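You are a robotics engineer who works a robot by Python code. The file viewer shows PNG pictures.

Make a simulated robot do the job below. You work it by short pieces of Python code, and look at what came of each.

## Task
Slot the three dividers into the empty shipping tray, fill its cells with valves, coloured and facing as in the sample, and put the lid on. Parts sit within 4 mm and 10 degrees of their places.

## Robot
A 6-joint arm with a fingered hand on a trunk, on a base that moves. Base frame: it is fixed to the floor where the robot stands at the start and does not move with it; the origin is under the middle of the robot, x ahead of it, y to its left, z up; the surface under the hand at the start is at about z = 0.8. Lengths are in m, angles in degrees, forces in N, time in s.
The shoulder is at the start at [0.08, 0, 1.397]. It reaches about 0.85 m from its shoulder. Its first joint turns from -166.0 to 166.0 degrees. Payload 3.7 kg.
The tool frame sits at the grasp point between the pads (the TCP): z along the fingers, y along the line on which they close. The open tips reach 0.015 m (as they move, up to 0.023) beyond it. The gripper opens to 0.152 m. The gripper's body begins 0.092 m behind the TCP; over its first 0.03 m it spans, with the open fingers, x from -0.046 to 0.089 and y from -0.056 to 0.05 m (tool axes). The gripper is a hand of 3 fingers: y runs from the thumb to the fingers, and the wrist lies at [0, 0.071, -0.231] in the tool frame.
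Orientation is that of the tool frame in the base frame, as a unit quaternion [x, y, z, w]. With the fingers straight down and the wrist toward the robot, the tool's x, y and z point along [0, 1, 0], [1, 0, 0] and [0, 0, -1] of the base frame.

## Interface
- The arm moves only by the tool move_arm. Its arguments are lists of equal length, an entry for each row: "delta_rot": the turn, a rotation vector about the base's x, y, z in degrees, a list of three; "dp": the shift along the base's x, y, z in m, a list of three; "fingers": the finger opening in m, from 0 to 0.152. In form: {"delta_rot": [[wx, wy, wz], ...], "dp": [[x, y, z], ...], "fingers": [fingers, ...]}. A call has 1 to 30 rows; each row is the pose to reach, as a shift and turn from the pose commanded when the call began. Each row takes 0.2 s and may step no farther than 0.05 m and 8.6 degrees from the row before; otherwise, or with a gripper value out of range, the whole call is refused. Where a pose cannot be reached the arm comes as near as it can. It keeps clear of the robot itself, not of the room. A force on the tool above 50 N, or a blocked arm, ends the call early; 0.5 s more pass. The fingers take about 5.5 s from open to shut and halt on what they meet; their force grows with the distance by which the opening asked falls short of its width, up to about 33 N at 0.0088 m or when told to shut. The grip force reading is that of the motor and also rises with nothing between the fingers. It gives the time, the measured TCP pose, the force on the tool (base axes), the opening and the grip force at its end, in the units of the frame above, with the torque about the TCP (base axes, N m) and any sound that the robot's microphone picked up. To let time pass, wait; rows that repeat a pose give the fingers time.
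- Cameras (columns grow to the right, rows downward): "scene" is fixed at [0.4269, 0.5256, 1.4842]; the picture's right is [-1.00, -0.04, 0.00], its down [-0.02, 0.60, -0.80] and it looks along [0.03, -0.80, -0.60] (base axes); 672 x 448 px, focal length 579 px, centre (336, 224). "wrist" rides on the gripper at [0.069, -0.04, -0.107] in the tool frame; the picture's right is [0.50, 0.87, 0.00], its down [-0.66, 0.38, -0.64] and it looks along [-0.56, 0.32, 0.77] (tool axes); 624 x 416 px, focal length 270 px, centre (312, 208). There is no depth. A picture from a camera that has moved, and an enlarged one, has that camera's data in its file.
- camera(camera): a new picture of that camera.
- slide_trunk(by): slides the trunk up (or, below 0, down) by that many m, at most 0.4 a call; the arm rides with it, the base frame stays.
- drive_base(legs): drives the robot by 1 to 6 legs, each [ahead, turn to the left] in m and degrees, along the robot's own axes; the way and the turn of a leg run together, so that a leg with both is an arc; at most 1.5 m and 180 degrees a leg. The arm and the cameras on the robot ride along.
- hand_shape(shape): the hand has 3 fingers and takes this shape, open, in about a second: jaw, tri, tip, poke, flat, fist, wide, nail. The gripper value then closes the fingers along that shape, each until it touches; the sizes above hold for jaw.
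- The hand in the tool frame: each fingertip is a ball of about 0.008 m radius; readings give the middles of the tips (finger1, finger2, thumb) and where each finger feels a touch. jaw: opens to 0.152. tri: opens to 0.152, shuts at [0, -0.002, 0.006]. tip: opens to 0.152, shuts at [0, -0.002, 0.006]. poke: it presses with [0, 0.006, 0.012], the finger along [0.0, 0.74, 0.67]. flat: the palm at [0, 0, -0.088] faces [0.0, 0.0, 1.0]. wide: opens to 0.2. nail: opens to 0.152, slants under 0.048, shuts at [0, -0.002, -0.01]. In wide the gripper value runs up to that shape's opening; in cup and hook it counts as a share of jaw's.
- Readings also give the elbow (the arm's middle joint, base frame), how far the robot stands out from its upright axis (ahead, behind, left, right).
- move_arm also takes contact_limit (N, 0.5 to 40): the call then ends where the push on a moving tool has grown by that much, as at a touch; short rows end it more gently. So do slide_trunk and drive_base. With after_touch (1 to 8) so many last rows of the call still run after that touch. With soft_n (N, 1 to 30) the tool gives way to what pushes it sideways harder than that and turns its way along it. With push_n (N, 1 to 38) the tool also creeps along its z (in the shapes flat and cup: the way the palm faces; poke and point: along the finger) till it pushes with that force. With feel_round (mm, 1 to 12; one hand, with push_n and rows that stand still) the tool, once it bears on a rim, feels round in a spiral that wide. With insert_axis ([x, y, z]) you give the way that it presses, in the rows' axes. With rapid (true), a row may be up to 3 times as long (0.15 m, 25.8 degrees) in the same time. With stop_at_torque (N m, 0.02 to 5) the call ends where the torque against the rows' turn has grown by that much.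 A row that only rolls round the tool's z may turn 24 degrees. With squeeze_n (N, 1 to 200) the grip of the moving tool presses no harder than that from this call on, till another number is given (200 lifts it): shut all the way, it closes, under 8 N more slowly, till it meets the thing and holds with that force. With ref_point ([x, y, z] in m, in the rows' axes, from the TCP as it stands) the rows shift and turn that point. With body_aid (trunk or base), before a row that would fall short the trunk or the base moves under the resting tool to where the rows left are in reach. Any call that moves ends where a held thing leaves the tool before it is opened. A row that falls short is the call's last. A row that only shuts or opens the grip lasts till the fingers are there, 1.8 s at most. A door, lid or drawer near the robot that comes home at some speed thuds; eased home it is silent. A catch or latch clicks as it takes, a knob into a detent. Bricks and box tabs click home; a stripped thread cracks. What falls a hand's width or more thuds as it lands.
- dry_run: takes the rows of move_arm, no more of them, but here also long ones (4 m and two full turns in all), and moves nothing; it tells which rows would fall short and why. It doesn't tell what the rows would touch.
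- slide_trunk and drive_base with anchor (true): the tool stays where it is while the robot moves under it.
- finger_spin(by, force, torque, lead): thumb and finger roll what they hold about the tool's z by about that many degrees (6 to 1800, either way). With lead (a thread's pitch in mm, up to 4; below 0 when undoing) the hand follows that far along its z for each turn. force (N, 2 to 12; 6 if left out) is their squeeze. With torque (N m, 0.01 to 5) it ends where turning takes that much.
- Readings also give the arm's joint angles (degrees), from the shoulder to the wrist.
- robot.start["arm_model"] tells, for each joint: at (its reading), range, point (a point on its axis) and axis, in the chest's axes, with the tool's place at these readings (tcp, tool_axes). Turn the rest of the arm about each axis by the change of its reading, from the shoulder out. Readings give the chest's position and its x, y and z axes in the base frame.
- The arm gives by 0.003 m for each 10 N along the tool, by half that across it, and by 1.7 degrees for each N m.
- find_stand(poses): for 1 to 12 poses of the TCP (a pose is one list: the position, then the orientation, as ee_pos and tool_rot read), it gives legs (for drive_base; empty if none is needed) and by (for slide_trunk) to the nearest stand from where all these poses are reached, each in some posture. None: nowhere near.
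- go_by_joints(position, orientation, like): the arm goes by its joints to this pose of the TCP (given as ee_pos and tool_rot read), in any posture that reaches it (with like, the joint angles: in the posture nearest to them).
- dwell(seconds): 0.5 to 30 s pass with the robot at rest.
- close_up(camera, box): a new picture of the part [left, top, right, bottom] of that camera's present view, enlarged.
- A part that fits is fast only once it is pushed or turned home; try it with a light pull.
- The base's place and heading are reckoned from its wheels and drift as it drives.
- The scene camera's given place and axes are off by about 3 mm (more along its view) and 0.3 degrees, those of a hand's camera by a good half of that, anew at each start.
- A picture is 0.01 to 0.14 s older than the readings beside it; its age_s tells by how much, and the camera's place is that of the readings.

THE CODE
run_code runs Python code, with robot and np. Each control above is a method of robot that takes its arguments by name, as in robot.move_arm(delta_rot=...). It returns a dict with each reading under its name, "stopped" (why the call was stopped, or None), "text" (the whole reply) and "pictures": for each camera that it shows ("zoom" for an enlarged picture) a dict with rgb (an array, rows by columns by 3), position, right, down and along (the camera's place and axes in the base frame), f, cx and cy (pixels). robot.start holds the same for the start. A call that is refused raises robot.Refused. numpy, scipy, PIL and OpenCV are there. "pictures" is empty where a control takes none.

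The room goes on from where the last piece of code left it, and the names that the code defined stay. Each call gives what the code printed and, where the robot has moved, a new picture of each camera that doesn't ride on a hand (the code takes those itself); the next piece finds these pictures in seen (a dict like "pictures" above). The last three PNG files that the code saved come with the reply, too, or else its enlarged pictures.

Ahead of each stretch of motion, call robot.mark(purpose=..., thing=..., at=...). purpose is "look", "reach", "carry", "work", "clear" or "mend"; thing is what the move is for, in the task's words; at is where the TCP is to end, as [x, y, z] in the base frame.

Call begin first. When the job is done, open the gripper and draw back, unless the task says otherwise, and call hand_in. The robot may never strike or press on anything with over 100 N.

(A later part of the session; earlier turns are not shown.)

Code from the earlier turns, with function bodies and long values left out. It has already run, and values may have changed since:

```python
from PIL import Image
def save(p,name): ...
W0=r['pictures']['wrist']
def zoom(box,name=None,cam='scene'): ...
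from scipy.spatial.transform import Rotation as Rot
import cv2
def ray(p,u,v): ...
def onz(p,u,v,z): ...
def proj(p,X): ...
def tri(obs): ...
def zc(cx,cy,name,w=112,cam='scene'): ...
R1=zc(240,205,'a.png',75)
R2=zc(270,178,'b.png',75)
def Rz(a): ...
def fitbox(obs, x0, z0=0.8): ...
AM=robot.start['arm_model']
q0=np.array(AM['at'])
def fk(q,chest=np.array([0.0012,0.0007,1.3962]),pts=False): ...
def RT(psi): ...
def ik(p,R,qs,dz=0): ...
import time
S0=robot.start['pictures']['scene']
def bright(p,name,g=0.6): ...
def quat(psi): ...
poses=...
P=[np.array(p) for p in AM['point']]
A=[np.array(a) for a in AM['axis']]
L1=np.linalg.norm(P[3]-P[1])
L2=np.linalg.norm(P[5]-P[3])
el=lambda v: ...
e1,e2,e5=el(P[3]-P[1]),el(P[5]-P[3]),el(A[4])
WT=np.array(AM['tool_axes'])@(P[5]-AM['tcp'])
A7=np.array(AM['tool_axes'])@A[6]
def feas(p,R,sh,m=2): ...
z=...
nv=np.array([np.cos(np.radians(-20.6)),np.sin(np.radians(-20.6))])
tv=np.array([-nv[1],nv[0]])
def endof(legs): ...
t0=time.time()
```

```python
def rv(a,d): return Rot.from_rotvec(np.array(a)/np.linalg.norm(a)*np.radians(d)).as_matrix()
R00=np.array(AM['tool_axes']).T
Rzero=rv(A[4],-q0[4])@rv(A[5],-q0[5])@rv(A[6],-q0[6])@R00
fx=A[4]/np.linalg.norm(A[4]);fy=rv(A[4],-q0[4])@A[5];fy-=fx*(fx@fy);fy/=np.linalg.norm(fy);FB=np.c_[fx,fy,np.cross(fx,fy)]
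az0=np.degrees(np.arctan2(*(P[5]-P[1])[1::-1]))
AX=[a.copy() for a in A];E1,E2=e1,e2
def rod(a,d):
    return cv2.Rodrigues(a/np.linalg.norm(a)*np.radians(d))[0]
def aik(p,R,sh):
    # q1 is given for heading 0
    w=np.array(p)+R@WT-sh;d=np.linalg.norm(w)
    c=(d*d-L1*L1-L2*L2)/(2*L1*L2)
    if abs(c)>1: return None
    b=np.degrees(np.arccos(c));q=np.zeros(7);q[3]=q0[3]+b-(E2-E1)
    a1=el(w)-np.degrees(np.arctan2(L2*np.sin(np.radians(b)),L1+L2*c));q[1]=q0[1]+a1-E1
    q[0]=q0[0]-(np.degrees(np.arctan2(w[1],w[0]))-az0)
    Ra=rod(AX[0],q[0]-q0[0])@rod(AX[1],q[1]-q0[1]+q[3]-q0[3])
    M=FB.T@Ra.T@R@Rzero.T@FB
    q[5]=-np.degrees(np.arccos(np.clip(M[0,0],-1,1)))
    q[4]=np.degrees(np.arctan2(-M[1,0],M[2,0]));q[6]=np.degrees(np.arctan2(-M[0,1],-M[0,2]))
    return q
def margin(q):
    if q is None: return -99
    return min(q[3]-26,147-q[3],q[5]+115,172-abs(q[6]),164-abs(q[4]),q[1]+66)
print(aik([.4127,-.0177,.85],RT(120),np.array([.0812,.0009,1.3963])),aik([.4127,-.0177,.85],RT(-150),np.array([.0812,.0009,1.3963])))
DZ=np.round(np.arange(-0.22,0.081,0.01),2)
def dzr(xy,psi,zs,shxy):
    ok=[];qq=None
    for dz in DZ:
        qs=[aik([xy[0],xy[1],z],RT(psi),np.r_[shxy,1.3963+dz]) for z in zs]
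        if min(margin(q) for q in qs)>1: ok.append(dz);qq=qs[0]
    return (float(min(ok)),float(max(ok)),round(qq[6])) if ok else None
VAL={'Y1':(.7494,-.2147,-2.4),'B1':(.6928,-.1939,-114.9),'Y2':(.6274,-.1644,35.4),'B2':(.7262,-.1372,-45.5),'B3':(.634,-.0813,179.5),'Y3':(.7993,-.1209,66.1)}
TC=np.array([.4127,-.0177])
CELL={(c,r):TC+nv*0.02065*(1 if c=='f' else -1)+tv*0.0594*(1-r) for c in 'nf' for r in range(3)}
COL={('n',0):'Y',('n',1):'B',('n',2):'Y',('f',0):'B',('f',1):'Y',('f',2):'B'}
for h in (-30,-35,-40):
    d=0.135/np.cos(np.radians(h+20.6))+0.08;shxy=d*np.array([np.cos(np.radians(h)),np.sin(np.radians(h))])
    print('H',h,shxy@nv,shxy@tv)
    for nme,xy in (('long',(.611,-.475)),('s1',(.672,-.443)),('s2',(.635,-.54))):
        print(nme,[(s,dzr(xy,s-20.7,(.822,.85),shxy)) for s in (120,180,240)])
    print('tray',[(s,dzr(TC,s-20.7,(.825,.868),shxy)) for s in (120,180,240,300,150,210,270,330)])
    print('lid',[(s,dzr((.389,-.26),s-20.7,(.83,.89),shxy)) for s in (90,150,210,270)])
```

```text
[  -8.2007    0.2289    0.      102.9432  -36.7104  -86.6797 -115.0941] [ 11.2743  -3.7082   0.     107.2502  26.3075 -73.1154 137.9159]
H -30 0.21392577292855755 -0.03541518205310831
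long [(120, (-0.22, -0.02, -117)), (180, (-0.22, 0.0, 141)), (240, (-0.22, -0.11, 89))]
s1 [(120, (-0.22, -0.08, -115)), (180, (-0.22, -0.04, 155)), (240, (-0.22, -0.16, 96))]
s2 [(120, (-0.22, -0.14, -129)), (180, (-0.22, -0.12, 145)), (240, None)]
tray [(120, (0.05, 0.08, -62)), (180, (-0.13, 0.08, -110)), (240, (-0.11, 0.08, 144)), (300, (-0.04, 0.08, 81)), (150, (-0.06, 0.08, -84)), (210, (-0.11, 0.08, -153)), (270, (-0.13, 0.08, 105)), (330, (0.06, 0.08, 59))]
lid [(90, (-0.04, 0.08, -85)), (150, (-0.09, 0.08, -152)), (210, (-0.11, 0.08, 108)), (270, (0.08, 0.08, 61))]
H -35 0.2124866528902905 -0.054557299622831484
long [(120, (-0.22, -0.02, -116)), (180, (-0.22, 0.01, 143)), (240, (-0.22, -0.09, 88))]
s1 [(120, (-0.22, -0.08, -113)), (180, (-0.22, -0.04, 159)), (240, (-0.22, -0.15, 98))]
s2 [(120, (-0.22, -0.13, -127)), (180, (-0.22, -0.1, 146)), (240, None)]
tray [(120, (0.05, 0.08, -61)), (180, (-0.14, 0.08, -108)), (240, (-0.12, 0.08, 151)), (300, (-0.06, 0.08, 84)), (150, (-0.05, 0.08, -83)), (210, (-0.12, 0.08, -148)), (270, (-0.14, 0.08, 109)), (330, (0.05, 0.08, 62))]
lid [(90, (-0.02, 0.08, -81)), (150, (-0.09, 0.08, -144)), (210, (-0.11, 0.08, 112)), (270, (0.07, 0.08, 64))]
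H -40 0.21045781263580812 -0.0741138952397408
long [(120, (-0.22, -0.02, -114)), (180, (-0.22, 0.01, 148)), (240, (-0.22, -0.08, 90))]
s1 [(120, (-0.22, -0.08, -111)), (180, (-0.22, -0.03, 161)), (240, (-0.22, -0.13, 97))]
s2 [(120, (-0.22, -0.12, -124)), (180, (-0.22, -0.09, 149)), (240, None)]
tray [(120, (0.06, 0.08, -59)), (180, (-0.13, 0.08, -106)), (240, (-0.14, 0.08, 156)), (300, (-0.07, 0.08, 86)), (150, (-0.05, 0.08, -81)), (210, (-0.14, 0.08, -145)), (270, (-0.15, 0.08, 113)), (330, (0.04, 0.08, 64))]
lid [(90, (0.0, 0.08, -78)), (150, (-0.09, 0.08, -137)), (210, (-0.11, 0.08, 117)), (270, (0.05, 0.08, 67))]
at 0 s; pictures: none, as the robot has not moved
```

```python
h=-35;d=0.135/np.cos(np.radians(h+20.6))+0.08;shxy=d*np.array([np.cos(np.radians(h)),np.sin(np.radians(h))])
PS=(90,105,195,210,225,315,330)
for k,c in CELL.items(): print(k,COL[k],[(s,dzr(c,s-20.7,(.853,.9),shxy)) for s in PS])
for k,(x,y,a) in VAL.items(): print(k,[(s,dzr((x,y),s-20.7-(69.3-a),(.853,.92),shxy)) for s in PS])
# sign
zz=zoom([100,95,310,235],'a.png')
for z in (.88,.92,.96):
    print(z,[ (np.round(onz(S0,*uv,z)[:2]@nv,3),np.round(onz(S0,*uv,z)[:2]@tv,3)) for uv in ((67,343),(340,447),(213,110),(137,165))])
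print([ (np.round(onz(S0,*uv,.803)[:2]@nv,3),np.round(onz(S0,*uv,.803)[:2]@tv,3)) for uv in ((233,172),(173,232),(122,219))])
```

```text
('n', 0) Y [(90, None), (105, None), (195, (-0.12, 0.08, -118)), (210, (-0.14, 0.08, -136)), (225, (-0.12, 0.08, -159)), (315, (-0.02, 0.08, 86)), (330, (0.03, 0.08, 75))]
('n', 1) B [(90, None), (105, None), (195, (-0.09, 0.08, -123)), (210, (-0.08, 0.08, -144)), (225, None), (315, (0.02, 0.08, 78)), (330, (0.07, 0.08, 67))]
('n', 2) Y [(90, None), (105, None), (195, (-0.05, 0.08, -134)), (210, (-0.04, 0.08, -162)), (225, (-0.04, 0.08, 164)), (315, (0.07, 0.08, 68)), (330, None)]
('f', 0) B [(90, None), (105, None), (195, (-0.13, 0.08, -126)), (210, (-0.15, 0.08, -146)), (225, None), (315, (-0.01, 0.08, 82)), (330, (0.05, 0.08, 70))]
('f', 1) Y [(90, None), (105, None), (195, (-0.12, 0.08, -134)), (210, (-0.11, 0.08, -157)), (225, None), (315, (0.04, 0.08, 75)), (330, None)]
('f', 2) B [(90, None), (105, None), (195, (-0.07, 0.08, -148)), (210, None), (225, (-0.07, 0.08, 154)), (315, (0.08, 0.08, 65)), (330, None)]
Y1 [(90, None), (105, None), (195, (-0.22, -0.08, -97)), (210, (-0.22, -0.04, -107)), (225, (-0.22, -0.02, -122)), (315, (-0.22, -0.04, 110)), (330, (-0.22, -0.08, 100))]
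B1 [(90, (-0.18, 0.02, 86)), (105, (-0.12, -0.01, 77)), (195, None), (210, None), (225, None), (315, (-0.22, 0.04, -92)), (330, (-0.22, 0.06, -104))]
Y2 [(90, None), (105, None), (195, (-0.19, 0.08, -126)), (210, (-0.2, 0.08, -147)), (225, None), (315, (-0.06, 0.08, 73)), (330, (0.0, 0.06, 63))]
B2 [(90, None), (105, None), (195, None), (210, None), (225, (-0.16, -0.07, -80)), (315, None), (330, (-0.22, 0.05, 148))]
B3 [(90, None), (105, (-0.04, 0.08, 164)), (195, (-0.01, 0.06, 63)), (210, (0.03, 0.03, 56)), (225, None), (315, None), (330, None)]
Y3 [(90, None), (105, None), (195, (-0.2, -0.07, -165)), (210, None), (225, (-0.22, -0.08, 148)), (315, None), (330, None)]
0.88 [(np.float64(0.763), np.float64(0.288)), (np.float64(0.358), np.float64(0.288)), (np.float64(0.974), np.float64(-0.412)), (np.float64(0.978), np.float64(-0.135))]
0.92 [(np.float64(0.727), np.float64(0.311)), (np.float64(0.349), np.float64(0.312)), (np.float64(0.924), np.float64(-0.342)), (np.float64(0.928), np.float64(-0.084))]
0.96 [(np.float64(0.69), np.float64(0.335)), (np.float64(0.339), np.float64(0.335)), (np.float64(0.874), np.float64(-0.272)), (np.float64(0.877), np.float64(-0.032))]
[(np.float64(0.858), np.float64(-0.293)), (np.float64(0.85), np.float64(-0.056)), (np.float64(0.969), np.float64(-0.052))]
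at 0 s; pictures: a.png
```

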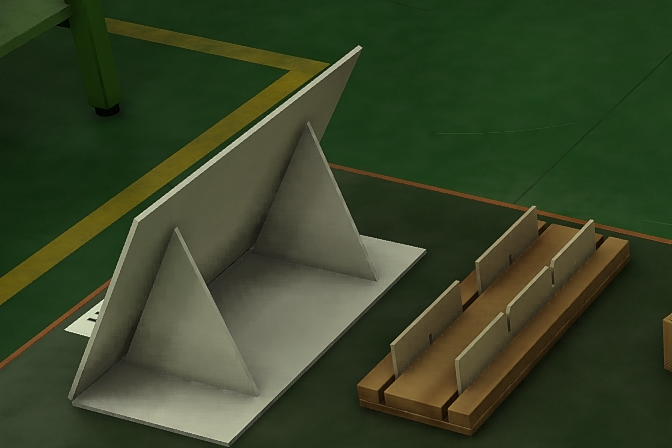

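```python
def jpath(p0,R0,p1,R1,sh,n=40):
    qa=aik(p0,R0,sh);qb=aik(p1,R1,sh);ch=sh-P[1];out=[]
    Pa,Ra=fk(qa,ch);Pb,Rb=fk(qb,ch)
    for s in np.linspace(0,1,n+1)[1:]:
        X,Q=fk(qa+(qb-qa)*s,ch);out.append((X+(1-s)*(p0-Pa)+s*(p1-Pb),Q))
    out[-1]=(np.array(p1),R1);return out
def rows_of(path,p0,R0):
    return [[float(x) for x in Rot.from_matrix(R@R0.T).as_rotvec(degrees=True)] for p,R in path],[[float(x) for x in p-p0] for p,R in path]
shnow=np.array([.0812,.0009,1.3963])
def eq(p,psi,dz): return Rz(35)@(np.array(p)-np.r_[shxy,1.3963+dz])+shnow,RT(psi+35)
p0=np.array(robot.start['ee_pos']);R0=Rot.from_quat(robot.start['tool_rot']).as_matrix()
a=eq([.611,-.475,.87],219.3,-.11)
path=jpath(p0,R0,*a,shnow,8)
for X,Q in path: print(X,round(np.degrees(np.arccos(-Q[2,2]))))
path+= [eq([.611,-.475,.825],219.3,-.11),eq([.52,-.25,.90],219.3,-.11),eq([*TC,.87],219.3,-.11),eq([*TC,.825],219.3,-.11),eq([*(TC-tv*.03),.87],249.3,-.11),eq([.52,-.25,.90],200,-.11),eq([.635,-.54,.825],159.3,-.11),eq([.672,-.443,.825],159.3,-.11)]
for X,Q in path: print(np.round(aik(X,Q,shnow)))
dr,dp=rows_of(path,p0,R0)
print(robot.dry_run(delta_rot=dr,dp=dp,fingers=[.04]*len(dp))['text'])
```

```text
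[ 0.3834 -0.4264  0.9234] 13
[ 0.4552 -0.4117  0.9305] 23
[ 0.5163 -0.3834  0.9401] 30
[ 0.5652 -0.3414  0.9488] 32
[ 0.6014 -0.2855  0.9549] 30
[ 0.6252 -0.2154  0.9595] 24
[ 0.6365 -0.1319  0.9661] 14
[ 0.6348 -0.0377  0.98  ] 0
[  50.   43.    0.   52.  -26. -113.  -44.]
[  44.   44.    0.   52.  -17. -110.  -24.]
[  39.   45.    0.   52.   -7. -108.   -3.]
[  33.   46.    0.   52.    2. -105.   17.]
[  28.   47.    0.   51.   12. -102.   38.]
[  22.   47.    0.   51.   21. -100.   59.]
[ 17.  48.   0.  51.  31. -97.  79.]
[ 11.  49.   0.  51.  40. -95. 100.]
[ 11.  50.   0.  40.  40. -87.  93.]
[  -4.   15.    0.  121.   41. -113.  135.]
[-55. -10.   0. 144.  13. -96. 166.]
[-55. -15.   0. 136.  13. -84. 163.]
[ -39.   -8.    0.  142.   38. -110.  136.]
[  -7.   13.    0.  125.   30. -106.  148.]
[ 10.  52.   0.  35.  20. -51. 148.]
[ -1.  42.   0.  56.  10. -59. 164.]
every row is in reach
fingertips at the last pose, as now bent (base frame): [[0.645, -0.058, 0.929], [0.608, 0.084, 0.929], [0.749, 0.044, 0.929]]
at 0 s; pictures: scene
```

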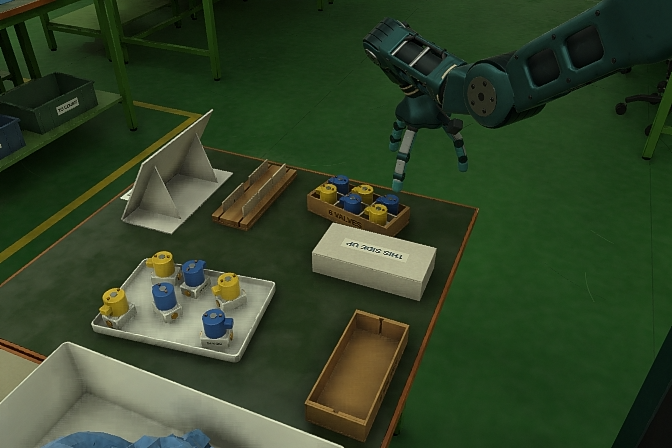

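```python
robot.mark(purpose='reach',thing='long divider',at=[0.611,-0.475,0.83])
r=robot.drive_base(legs=[[0,-35],[0.137,0]]);print(r['text'])
W1=robot.camera(camera='wrist')['pictures']['wrist'];bright(W1,'a.png',.8)
```

```text
time_s: 3.4
ee_pos: [0.1245, -0.6014, 0.922]
tool_rot: [0.884, 0.467, -0.001, -0.001]
wrist_force: [-0.1, -0.3, 0.1]
torque: [0.05, -0.01, 0.0]
grip_width: 0.1519
gripper_force: 0.1
shape: jaw
fingertips: [[0.0731, 0.0423, 0.0056], [-0.0729, 0.0427, 0.0067], [0.0004, -0.0839, 0.0065]]
joint angles: [55.3, 42.5, 0.0, 51.8, -35.6, -115.0, -64.7]
elbow: [0.1802, -0.3764, 1.17]
trunk travel left (down, up): [-0.757, 0.083]
robot x, y, heading: [0.1079, -0.0778, -34.6]
stands out: [0.438, 0.268, 0.304, 0.513]
chest position: [0.1136, -0.0787, 1.3958]
chest axes: [[0.8246, -0.5656, -0.0018], [0.5656, 0.8246, 0.0001], [0.0014, -0.0011, 1.0]]
at 3 s; pictures: scene, a.png
```

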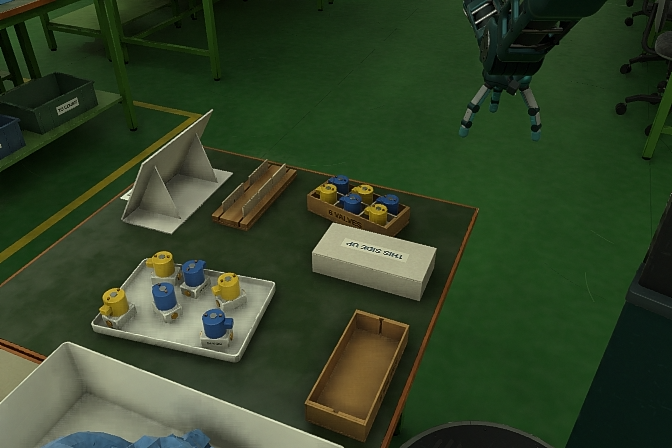

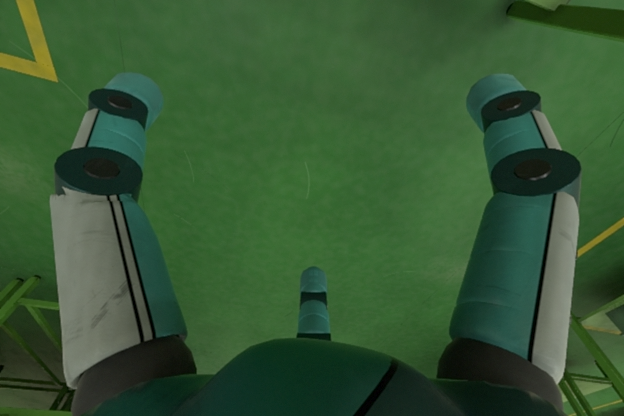

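```python
ST={'r':r}
def cur():
    r=ST['r'];return np.array(r['ee_pos']),Rot.from_quat(r['tool_rot']).as_matrix()
def shoulder():
    r=ST['r'];return np.array(r['chest position'])+np.array(r['chest axes']).T@P[1]
def yawof(R): return np.degrees(np.arctan2(R[1,1],R[0,1]))
def resample(path,p0,R0,dmax=.04,amax=8.0,nmin=1,ease=True):
    pts=[(p0,R0)]+list(path)
    c=np.r_[0,np.cumsum([max(np.linalg.norm(b[0]-a[0])/dmax,np.degrees(Rot.from_matrix(b[1]@a[1].T).magnitude())/amax,1e-6) for a,b in zip(pts[:-1],pts[1:])])]
    n=max(nmin,int(np.ceil(c[-1]+(1.0 if ease else 0))))
    w=np.ones(n)
    if ease and n>1: w[0]=w[-1]=.5
    s=np.cumsum(w)/w.sum()*c[-1];out=[]
    for x in s:
        i=min(np.searchsorted(c,x-1e-9),len(c)-1);f=(x-c[i-1])/(c[i]-c[i-1]);a,b=pts[i-1],pts[i]
        out.append((a[0]+(b[0]-a[0])*f,Rot.from_rotvec(Rot.from_matrix(b[1]@a[1].T).as_rotvec()*f).as_matrix()@a[1]))
    return out
def brief(r):
    p,R=cur()
    print('stop',r['stopped'],'pos',p,'yaw %.2f'%yawof(R),'z',R[:2,2],'F',r['wrist_force'],'T',r['torque'],'w',r['grip_width'],'gf',r['gripper_force'],'q',r['joint angles'],'trunk',r['trunk travel left (down, up)'])
    known=('time_s','ee_pos','tool_rot','wrist_force','torque','grip_width','gripper_force','shape','joint angles','elbow','trunk travel','robot x','stands out','chest ')
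    for l in r['text'].split('\n'):
        if not l.startswith(known): print('   ',l)
def run(rows,fing,**kw):
    p0,R0=cur();dr,dp=rows_of(rows,p0,R0)
    f=[float(fing)]*len(dp) if np.isscalar(fing) else [float(x) for x in fing]
    r=robot.move_arm(delta_rot=dr,dp=dp,fingers=f,**kw);ST['r']=r;brief(r);return r
def rel(dps,fing,rots=None,**kw):
    f=[float(fing)]*len(dps) if np.isscalar(fing) else [float(x) for x in fing]
    r=robot.move_arm(delta_rot=[[float(x) for x in d] for d in (rots if rots is not None else [[0,0,0]]*len(dps))],dp=[[float(x) for x in d] for d in dps],fingers=f,**kw);ST['r']=r;brief(r);return r
def dry(rows,fing=.04):
    p0,R0=cur();dr,dp=rows_of(rows,p0,R0);t=robot.dry_run(delta_rot=dr,dp=dp,fingers=[fing]*len(dp))['text'];print(len(dp),t.split('\nfingertips')[0]);return t.startswith('every row')
def wrist(name='a.png',s=1.5):
    w=robot.camera(camera='wrist')['pictures']['wrist']
    if name: Image.fromarray(cv2.resize(w['rgb'].astype(np.uint8),None,fx=s,fy=s,interpolation=cv2.INTER_CUBIC)).save(name)
    return w
p0,R0=cur()
rows=resample(jpath(p0,R0,np.array([.611,-.475,.99]),RT(219.3),shoulder()),p0,R0,nmin=19)
for X,Q in rows[::3]: print(X,round(np.degrees(np.arccos(-Q[2,2]))))
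if dry(rows):
    run(rows,.04)
    r=robot.slide_trunk(by=-0.11);ST['r']=r;brief(r)
    W2=wrist()
```

```text
[ 0.1386 -0.6125  0.9216] 3
[ 0.2283 -0.6652  0.9281] 19
[ 0.32   -0.687   0.9431] 30
[ 0.4073 -0.6735  0.9565] 32
[ 0.4884 -0.6256  0.9651] 26
[ 0.5613 -0.5492  0.9751] 13
code17:40: RuntimeWarning: invalid value encountered in arccos
  for X,Q in rows[::3]: print(X,round(np.degrees(np.arccos(-Q[2,2]))))
Traceback (most recent call last):
  File "code17", line 40, in <module>
    for X,Q in rows[::3]: print(X,round(np.degrees(np.arccos(-Q[2,2]))))
                                  ~~~~~^^^^^^^^^^^^^^^^^^^^^^^^^^^^^^^^
ValueError: cannot convert float NaN to integer
at 3 s; pictures: none, as the robot has not moved
```

```python
if dry(rows):
    run(rows,.04)
    r=robot.slide_trunk(by=-0.11);ST['r']=r;brief(r)
    W2=wrist()
```

```text
19 every row is in reach
stop None pos [ 0.6081 -0.4761  0.9909] yaw -140.67 z [-0.0034 -0.0072] F [0.4, 0.8, -0.7] T [-0.01, -0.04, -0.01] w 0.0393 gf 0.2 q [12.1, 49.8, 0.0, 51.9, 39.8, -96.3, 100.6] trunk [-0.757, 0.083]
    fingertips: [[0.0245, 0.014, 0.0059], [-0.0245, 0.014, 0.0058], [0.0003, -0.0283, 0.0058]]
    joints allow a turn about the tool's z of: [70.0, -20.0]
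stop None pos [ 0.608  -0.4776  0.8815] yaw -140.57 z [-0.0008 -0.0063] F [-0.1, 0.0, 0.9] T [0.03, -0.03, 0.0] w 0.0393 gf 0.0 q [12.3, 49.9, 0.0, 51.7, 39.8, -96.3, 100.3] trunk [-0.647, 0.193]
    fingertips: [[0.0245, 0.014, 0.0059], [-0.0245, 0.014, 0.0058], [0.0003, -0.0283, 0.0058]]
at 10 s; pictures: scene, a.png
```

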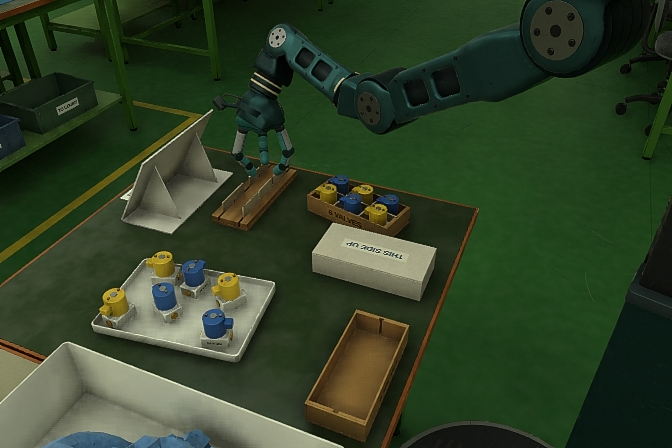

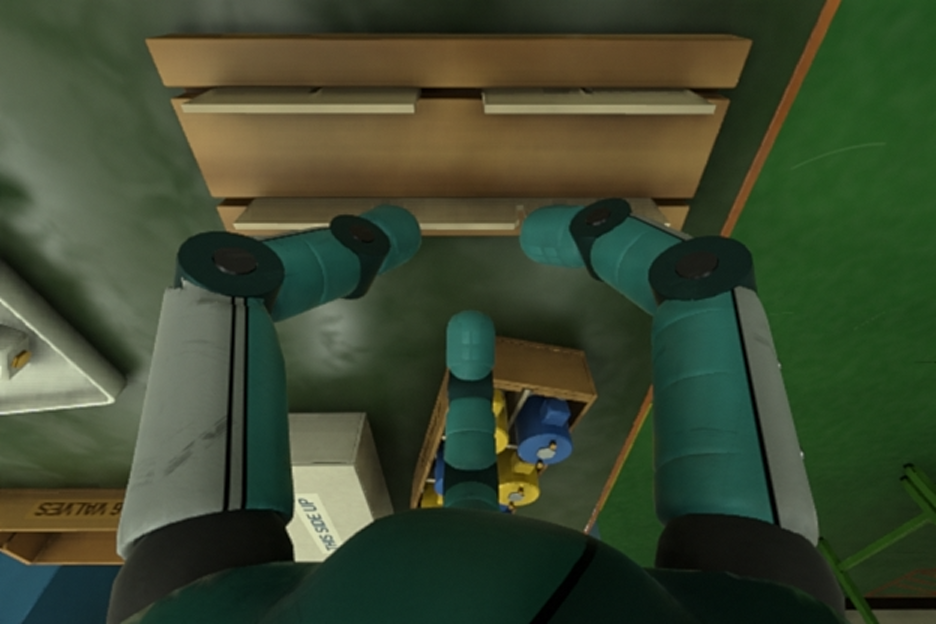

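```python
A1=zoom([88,10,328,170],'a.png','wrist');A2=zoom([290,10,530,170],'b.png','wrist');A3=zc(262,165,'c.png',90)
print({k:v for k,v in A1.items() if k!='rgb'})
def tipsw():
    p,R=cur();return p+np.array(ST['r']['fingertips'])@R.T
print(tipsw(),proj(A3,tipsw()),proj(W2,tipsw())*1.5)
POSE2=cur()
```

```text
{'position': array([ 0.6817, -0.5031,  0.9886]), 'right': array([-0.3537, -0.9353,  0.0065]), 'down': array([-0.7144,  0.2747,  0.6435]), 'along': array([-0.6037,  0.2229, -0.7654]), 'f': 701.2, 'cx': 582.4, 'cy': 514.8, 'age_s': 0.1}
[[ 0.6127 -0.5055  0.8758]
 [ 0.5816 -0.4676  0.8757]
 [ 0.63   -0.4599  0.8756]] [[358.5858 190.4053]
 [454.5256 264.4837]
 [271.2817 276.1847]] [[550.0633 235.8611]
 [471.8329 334.395 ]
 [395.319  235.868 ]]
at 10 s; pictures: a.png, b.png, c.png
```

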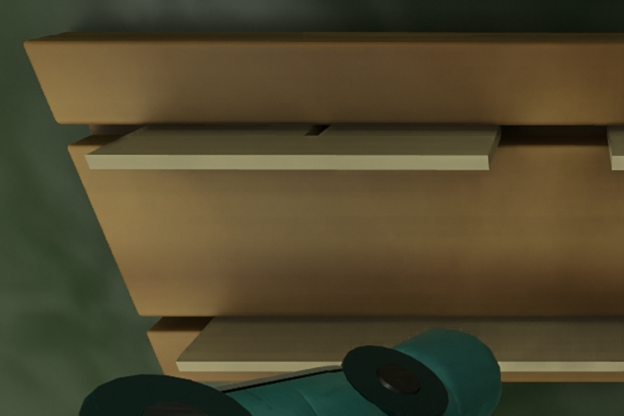

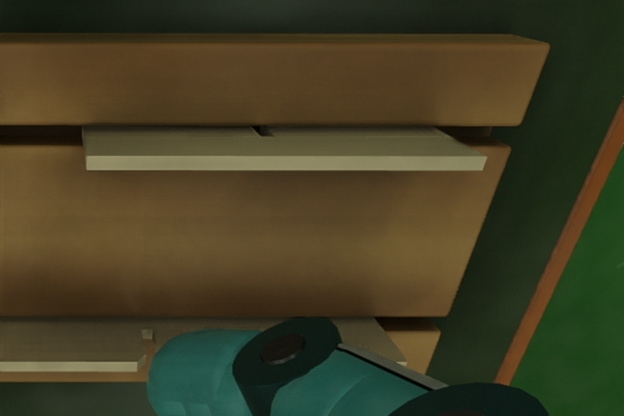

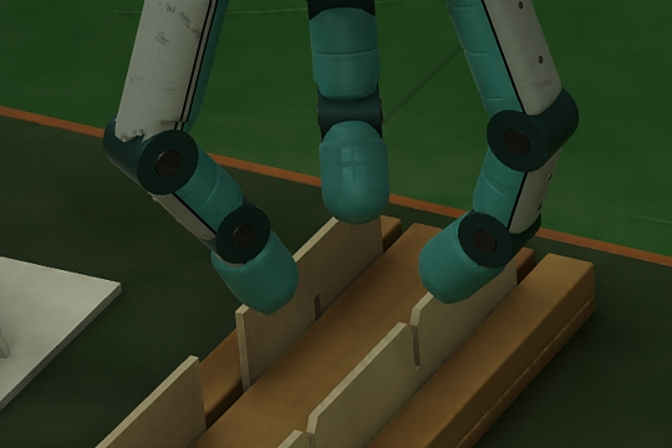

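```python
pairs={'s1a':[(R1,180,204),(A1,88.5,161.5)],'s1b':[(R1,364,24),(A1,489,162)],'s2a':[(R2,149,213),(A2,86,162.5)],'s2b':[(R2,310,56),(A2,484,163)],'La':[(R1,361,246),(A1,178,366)],'Lb':[(R2,471,96),(A2,406,367)],
'notch':[(R2,362,209),(A2,168,367)],'rack1':[(R1,81,316),(A1,23,41)],'rack2':[(R2,342,101),(A2,522,125)]}
X={}
for k,v in pairs.items():
    X[k],e=tri(v);print(k,X[k],e,onz(*v[1],.837))
for a,b in (('s1a','s1b'),('s2a','s2b'),('La','Lb')):
    d=X[a]-X[b];print(a,(X[a]+X[b])/2,np.linalg.norm(d),np.degrees(np.arctan2(d[1],d[0])))
print('thick',np.linalg.norm(onz(A1,400,155,.837)-onz(A1,400,169,.837)))
print('groove',np.linalg.norm(onz(A1,560,125,.816)-onz(A1,560,145,.816)))
Lm=(onz(A1,178,366,.837)+onz(A2,406,367,.837))/2;print(Lm)
```

```text
s1a [ 0.6836 -0.4015  0.8395] [array([5.7, 0. ]), array([-5.7, -5.3])] [ 0.6824 -0.4001  0.837 ]
s1b [ 0.6556 -0.4745  0.8405] [array([ 3.5, -0.9]), array([-2.4, -3.3])] [ 0.6543 -0.474   0.837 ]
s2a [ 0.647  -0.4967  0.8412] [array([ 2.1, -0.7]), array([-1.3, -1.9])] [ 0.6456 -0.4966  0.837 ]
s2b [ 0.6193 -0.5687  0.8417] [array([ 0.3, -0. ]), array([0.1, 0.1])] [ 0.6173 -0.5708  0.837 ]
La [ 0.6417 -0.3872  0.8397] [array([ 4. , -0.7]), array([-2.9, -2.5])] [ 0.6402 -0.3853  0.837 ]
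Lb [ 0.5782 -0.5525  0.8409] [array([0.2, 0.1]), array([0.3, 0.2])] [ 0.5755 -0.5538  0.837 ]
notch [ 0.5981 -0.5003  0.8409] [array([-0. ,  0.2]), array([0.4, 0.3])] [ 0.596  -0.5002  0.837 ]
rack1 [ 0.706  -0.3908  0.8163] [array([6.2, 0.6]), array([-6.5, -6.2])] [ 0.702  -0.4046  0.837 ]
rack2 [ 0.615  -0.5863  0.8189] [array([ 1.2, -0.8]), array([-0.8, -0.9])] [ 0.6219 -0.5776  0.837 ]
s1a [ 0.6696 -0.438   0.84  ] 0.07812095120443263 69.04777653754091
s2a [ 0.6331 -0.5327  0.8415] 0.07717033230345578 68.96980171580923
La [ 0.6099 -0.4698  0.8403] 0.17715072091976256 68.98746483956153
thick 0.002582129396024919
groove 0.003967306057940489
[ 0.6078 -0.4695  0.837 ]
at 10 s; pictures: none, as the robot has not moved
```

```python
def u2(a): return np.array([np.cos(np.radians(a)),np.sin(np.radians(a)),0])
g=np.array([.6078,-.4695,.834])+u2(-21)*0.0024
robot.mark(purpose='reach',thing='long divider',at=list(map(float,g)))
p0,R0=cur();rows=resample([(g+[0,0,.025],RT(219.0)),(g,RT(219.0))],p0,R0,dmax=.015)
run(rows,np.linspace(.037,.022,len(rows)))
W3=wrist()
A4=zoom([232,130,392,237],'b.png','wrist')
print(onz(W3,312,200,.837))
```

```text
stop None pos [ 0.6108 -0.4688  0.8354] yaw -141.18 z [-0.0036  0.0017] F [0.4, 0.8, 0.8] T [0.02, 0.04, 0.0] w 0.0222 gf 0.0 q [11.5, 49.3, 0.0, 42.7, 39.8, -88.4, 95.4] trunk [-0.647, 0.193]
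    fingertips: [[0.0154, 0.0092, 0.0054], [-0.0152, 0.0094, 0.0059], [0.0006, -0.0192, 0.0059]]
    joints allow a turn about the tool's z of: [70.0, -10.0]
[ 0.6081 -0.4672  0.837 ]
at 11 s; pictures: scene, a.png, b.png
```

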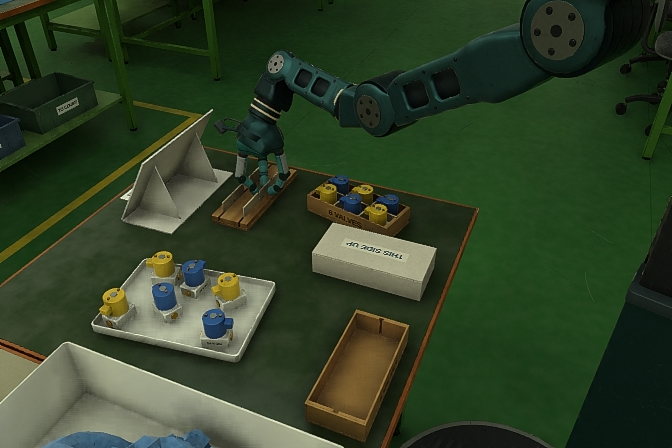

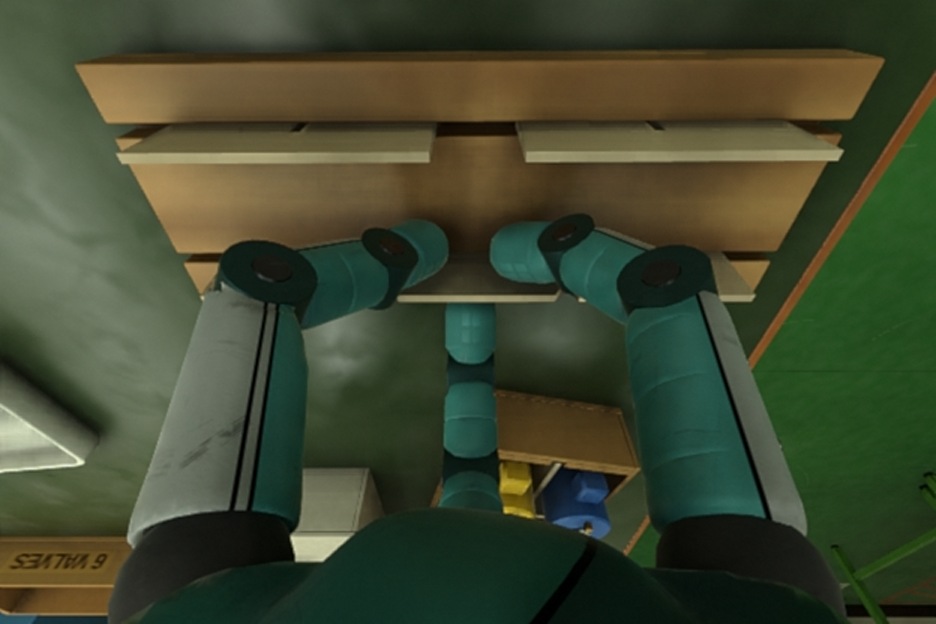

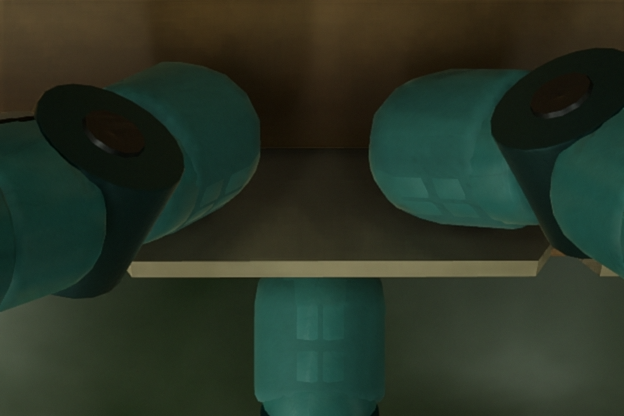

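```python
POSE3=cur()
B1=zoom([50,20,320,200],'a.png','wrist');B2=zoom([320,30,590,210],'b.png','wrist');B3=zc(260,180,'c.png',90)
p0,R0=cur()
for z in (.836,.837,.838):
    a=onz(A4,130,269,z);b=onz(A4,537,268.5,z);m=(a+b)/2;d=a-b
    print(z,m,(m-p0)@u2(-21),(m-p0)@u2(69),np.linalg.norm(d),np.degrees(np.arctan2(d[1],d[0])))
print(proj(B3,tipsw()),proj(A4,tipsw()));TIPS3=tipsw()
```

```text
0.836 [ 0.6069 -0.4697  0.836 ] -0.0033279476110681804 -0.0022336986355798597 0.05217582574231851 69.01317212608602
0.837 [ 0.6076 -0.47    0.837 ] -0.002537340152584272 -0.0022115259240751604 0.051681268152343834 69.01317212608606
0.838 [ 0.6084 -0.4702  0.838 ] -0.001746732694100259 -0.002189353212570421 0.05118671056236926 69.013172126086
[[374.5094 255.0753]
 [432.9141 304.4301]
 [313.3992 313.5762]] [[441.2807 163.3445]
 [319.3327 321.0688]
 [185.178  151.42  ]]
at 11 s; pictures: a.png, b.png, c.png
```

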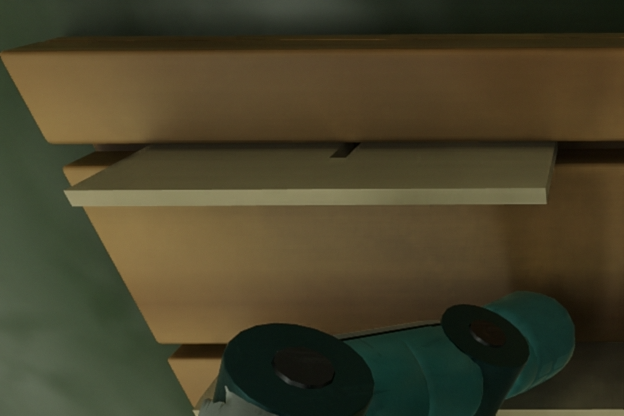

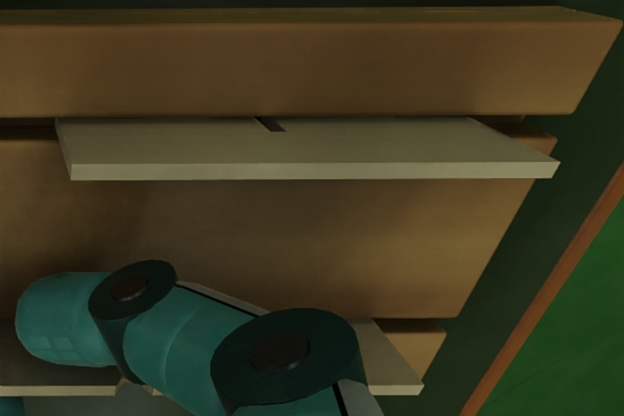

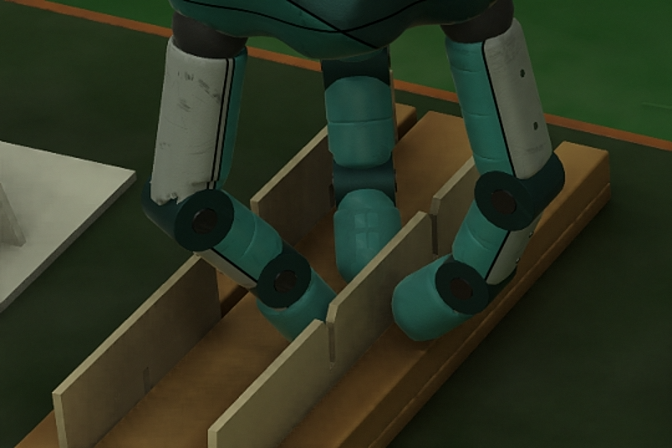

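```python
rel([[0,0,-.001]],0.0,squeeze_n=12)
W4=wrist();C1=zc(260,180,'b.png',90)
```

```text
stop None pos [ 0.6104 -0.4691  0.8334] yaw -141.18 z [-0.0018  0.0009] F [0.9, -0.4, -0.6] T [-0.01, 0.05, 0.02] w 0.0078 gf 0.1 q [11.7, 49.2, 0.0, 42.6, 39.8, -88.3, 95.1] trunk [-0.647, 0.193]
    fingertips: [[0.0109, 0.0067, 0.0054], [-0.0112, 0.0058, 0.0052], [0.0002, -0.0121, 0.0061]]
    touch: [-, -, [-0.007, -0.0067, 0.0078]]
    joints allow a turn about the tool's z of: [70.0, -10.0]
at 12 s; pictures: scene, a.png, b.png
```

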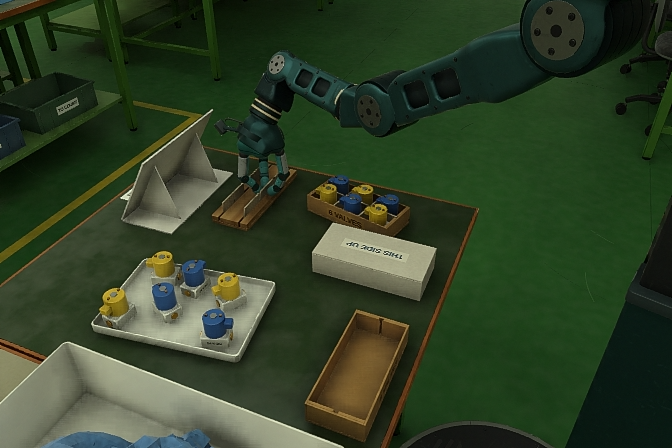

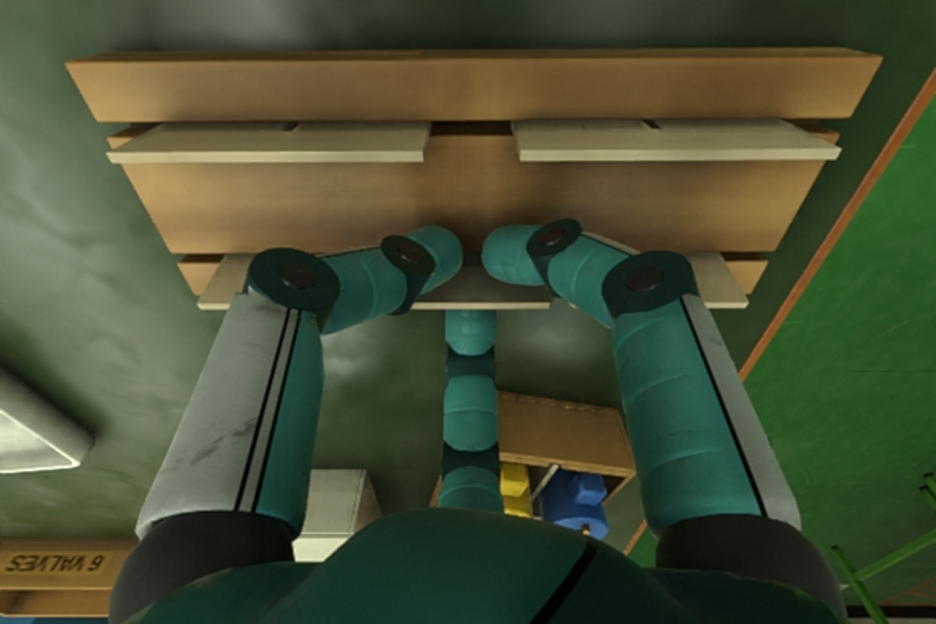

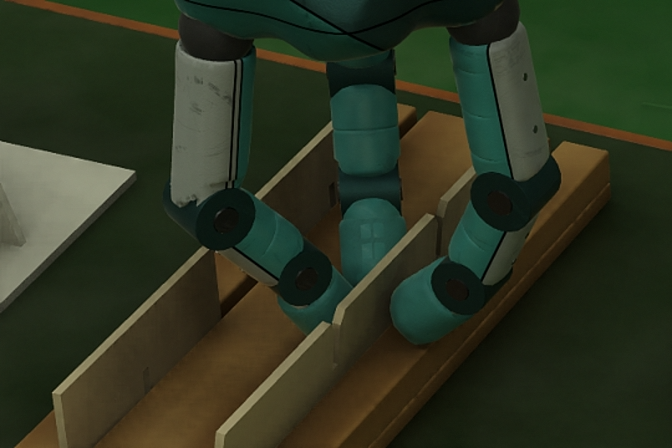

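```python
r=robot.dwell(seconds=0.5);ST['r']=r;brief(r)
```

```text
stop None pos [ 0.6107 -0.4693  0.8338] yaw -141.18 z [-0.0018  0.0009] F [0.8, -1.5, 0.1] T [0.0, 0.01, 0.02] w 0.0027 gf 11.2 q [11.7, 49.3, 0.0, 42.6, 39.8, -88.3, 95.1] trunk [-0.647, 0.193]
    mean force: [1.01, -0.67, 1.16]
    fingertips: [[0.0078, 0.0045, 0.0072], [-0.01, 0.0063, 0.0074], [0.0002, -0.0118, 0.0059]]
    touch: [[0.0021, 0.0082, 0.0079], [-0.0042, 0.0021, 0.0064], [-0.0059, -0.0071, 0.007]]
at 12 s; pictures: scene
```

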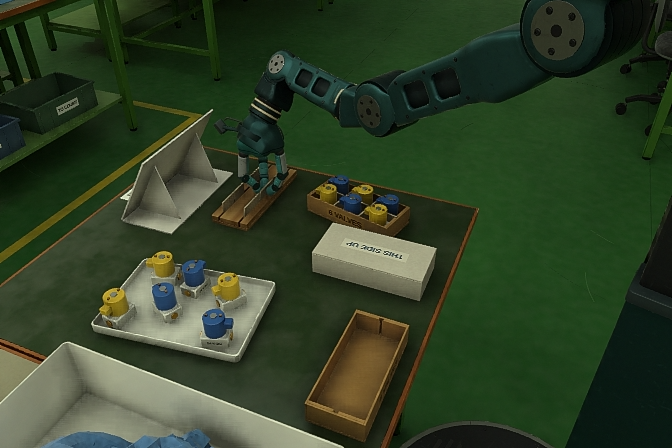

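```python
W4=wrist();C1=zc(255,188,'b.png',130)
```

```text
at 12 s; pictures: a.png, b.png
```

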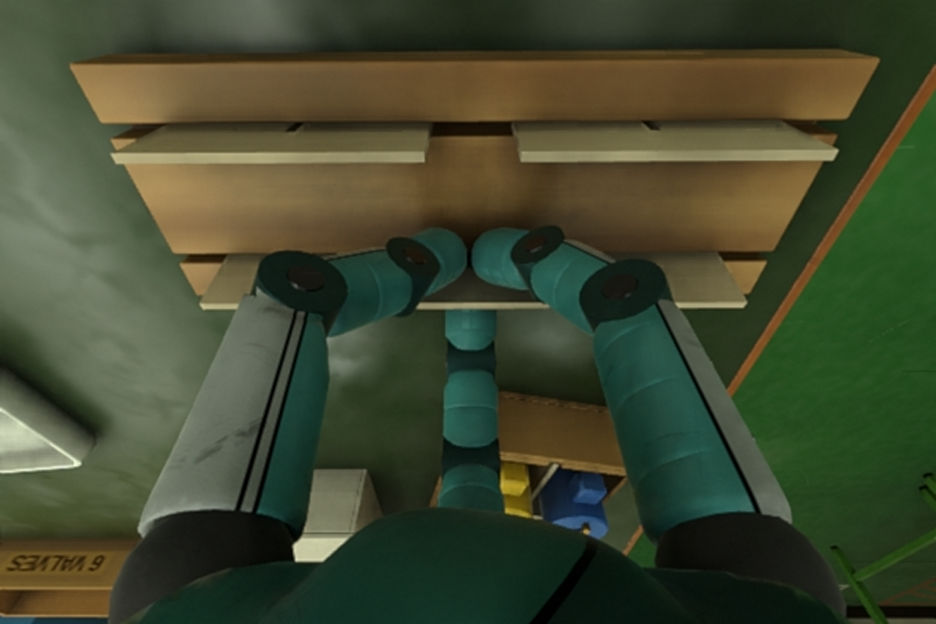

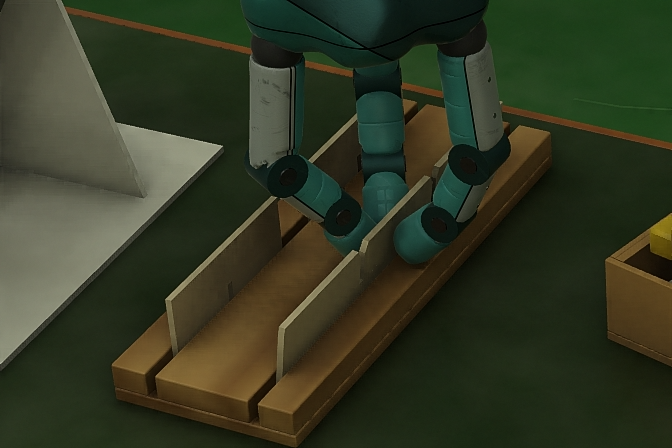

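```python
robot.mark(purpose='carry',thing='long divider',at=[0.413,-0.016,0.833])
rel([[0,0,.005],[0,0,.014],[0,0,.028],[0,0,.042],[0,0,.05]],0.0)
W5=wrist();C2=zc(255,172,'b.png',112);C3=zoom([110,80,515,350],'c.png','wrist')
```

```text
stop None pos [ 0.6098 -0.4682  0.884 ] yaw -141.18 z [-0.0018  0.0009] F [0.4, -0.4, 0.1] T [-0.01, -0.02, 0.04] w 0.0028 gf 8.2 q [11.6, 48.8, 0.0, 54.4, 40.2, -97.0, 102.5] trunk [-0.647, 0.193]
    fingertips: [[0.0072, 0.0034, 0.0052], [-0.0086, 0.0054, 0.0057], [-0.0003, -0.0069, 0.0053]]
    touch: [[0.0019, 0.0033, 0.0056], [-0.004, 0.0018, 0.0064], [-0.0019, -0.0035, 0.0062]]
    joints allow a turn about the tool's z of: [70.0, -30.0]
at 14 s; pictures: scene, a.png, b.png, c.png
```

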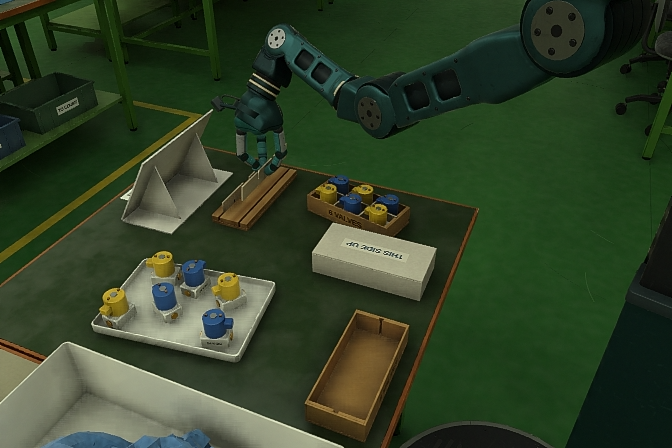

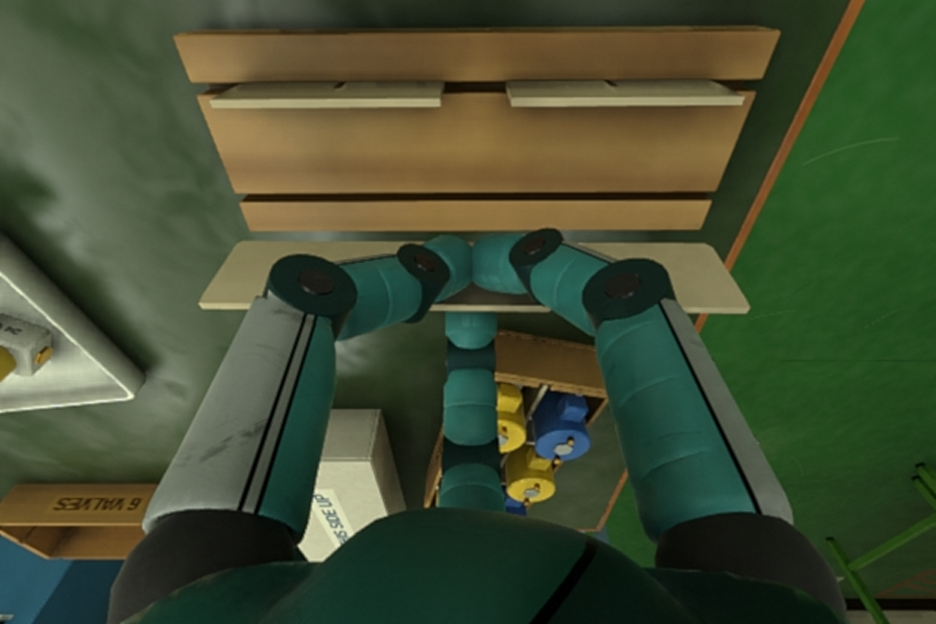

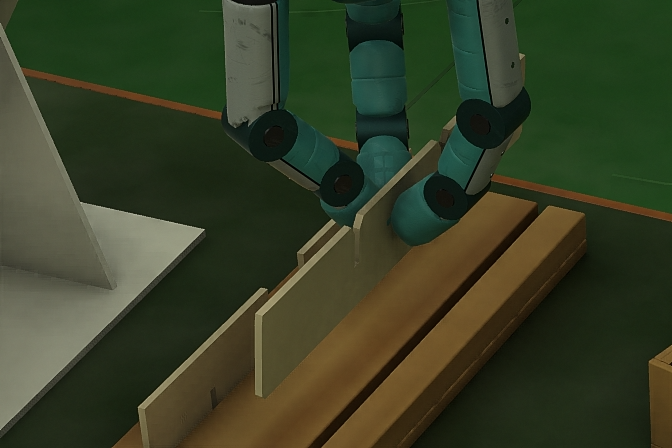

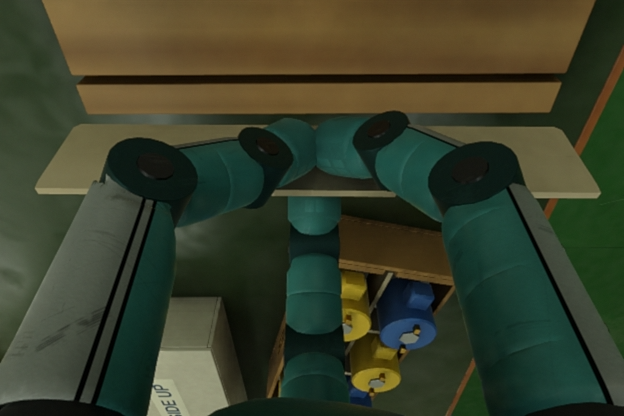

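```python
POSE5=cur()
D1=zoom([120,140,240,220],None,'wrist');D2=zoom([395,140,515,220],None,'wrist')
def arc(p0,R0,p1,R1,h=0.02,n=30,bow=np.zeros(3),turn=None):
    w=Rot.from_matrix(R1@R0.T).as_rotvec()
    return [(p0+(p1-p0)*s+(np.array([0,0,h])+bow)*np.sin(np.pi*s),Rot.from_rotvec(w*s).as_matrix()@R0) for s in np.linspace(0,1,n+1)[1:]]
p0,R0=cur();rows=resample(arc(p0,R0,np.array([.4135,-.016,.878]),RT(219.0),.014),p0,R0,dmax=.04)
print([round(margin(aik(X_,Q,shoulder()))) for X_,Q in rows])
if dry(rows,0.0):
    run(rows,0.0)
    W6=wrist();E1z=zc(358,355,'b.png',240)
```

```text
[15, 11, 7, 5, 3, 2, 2, 3, 4, 6, 6, 4, 2, 2]
14 every row is in reach
stop None pos [ 0.4155 -0.0144  0.8757] yaw -141.18 z [-0.0027 -0.0009] F [0.5, 0.2, 0.3] T [-0.01, -0.01, -0.02] w 0.0023 gf 8.7 q [-53.6, -8.7, 0.0, 143.8, 12.6, -96.7, 166.2] trunk [-0.647, 0.193]
    fingertips: [[0.0073, 0.0037, 0.0056], [-0.0086, 0.0054, 0.0057], [-0.0003, -0.0069, 0.0053]]
    touch: [[0.0014, 0.003, 0.0052], [-0.0044, 0.0021, 0.0059], [-0.0018, -0.0033, 0.0064]]
    joints allow a turn about the tool's z of: [0.0, -40.0]
at 17 s; pictures: scene, a.png, b.png
```

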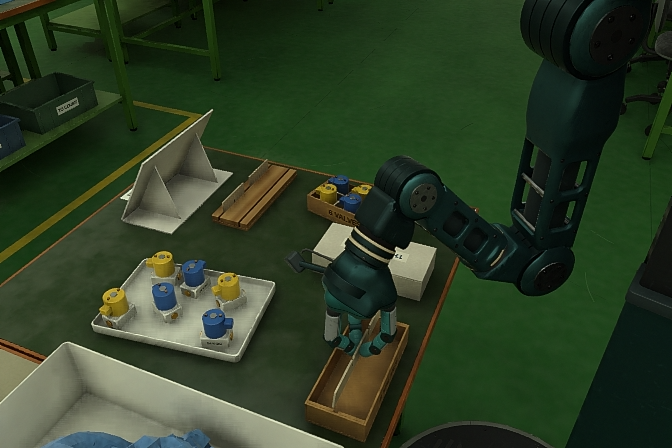

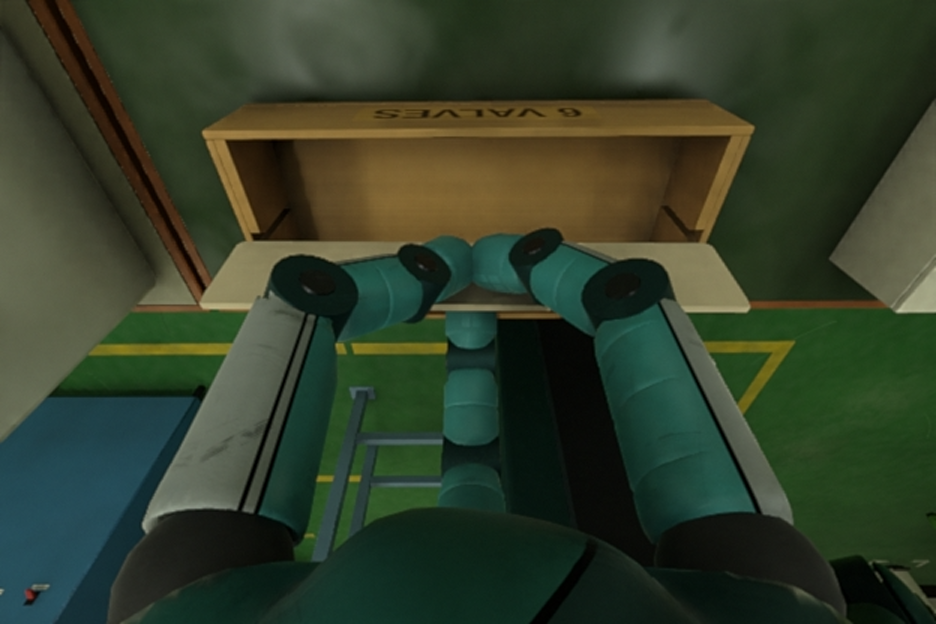

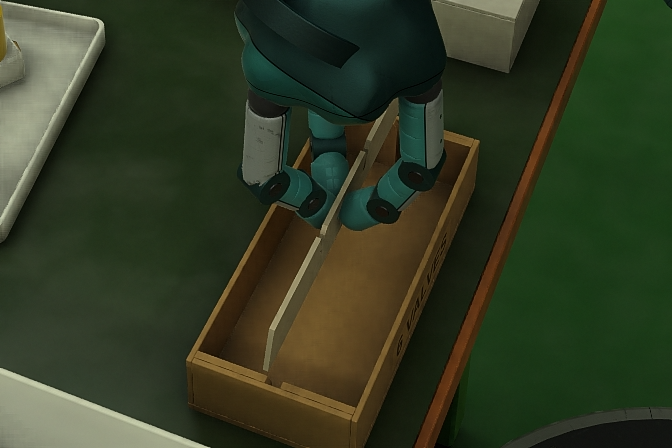

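```python
POSE6=cur()
F1=zoom([90,60,321,214],'a.png','wrist');F2=zoom([320,60,551,214],'b.png','wrist');F3=zc(348,378,'c.png',112)
```

```text
at 17 s; pictures: a.png, b.png, c.png
```

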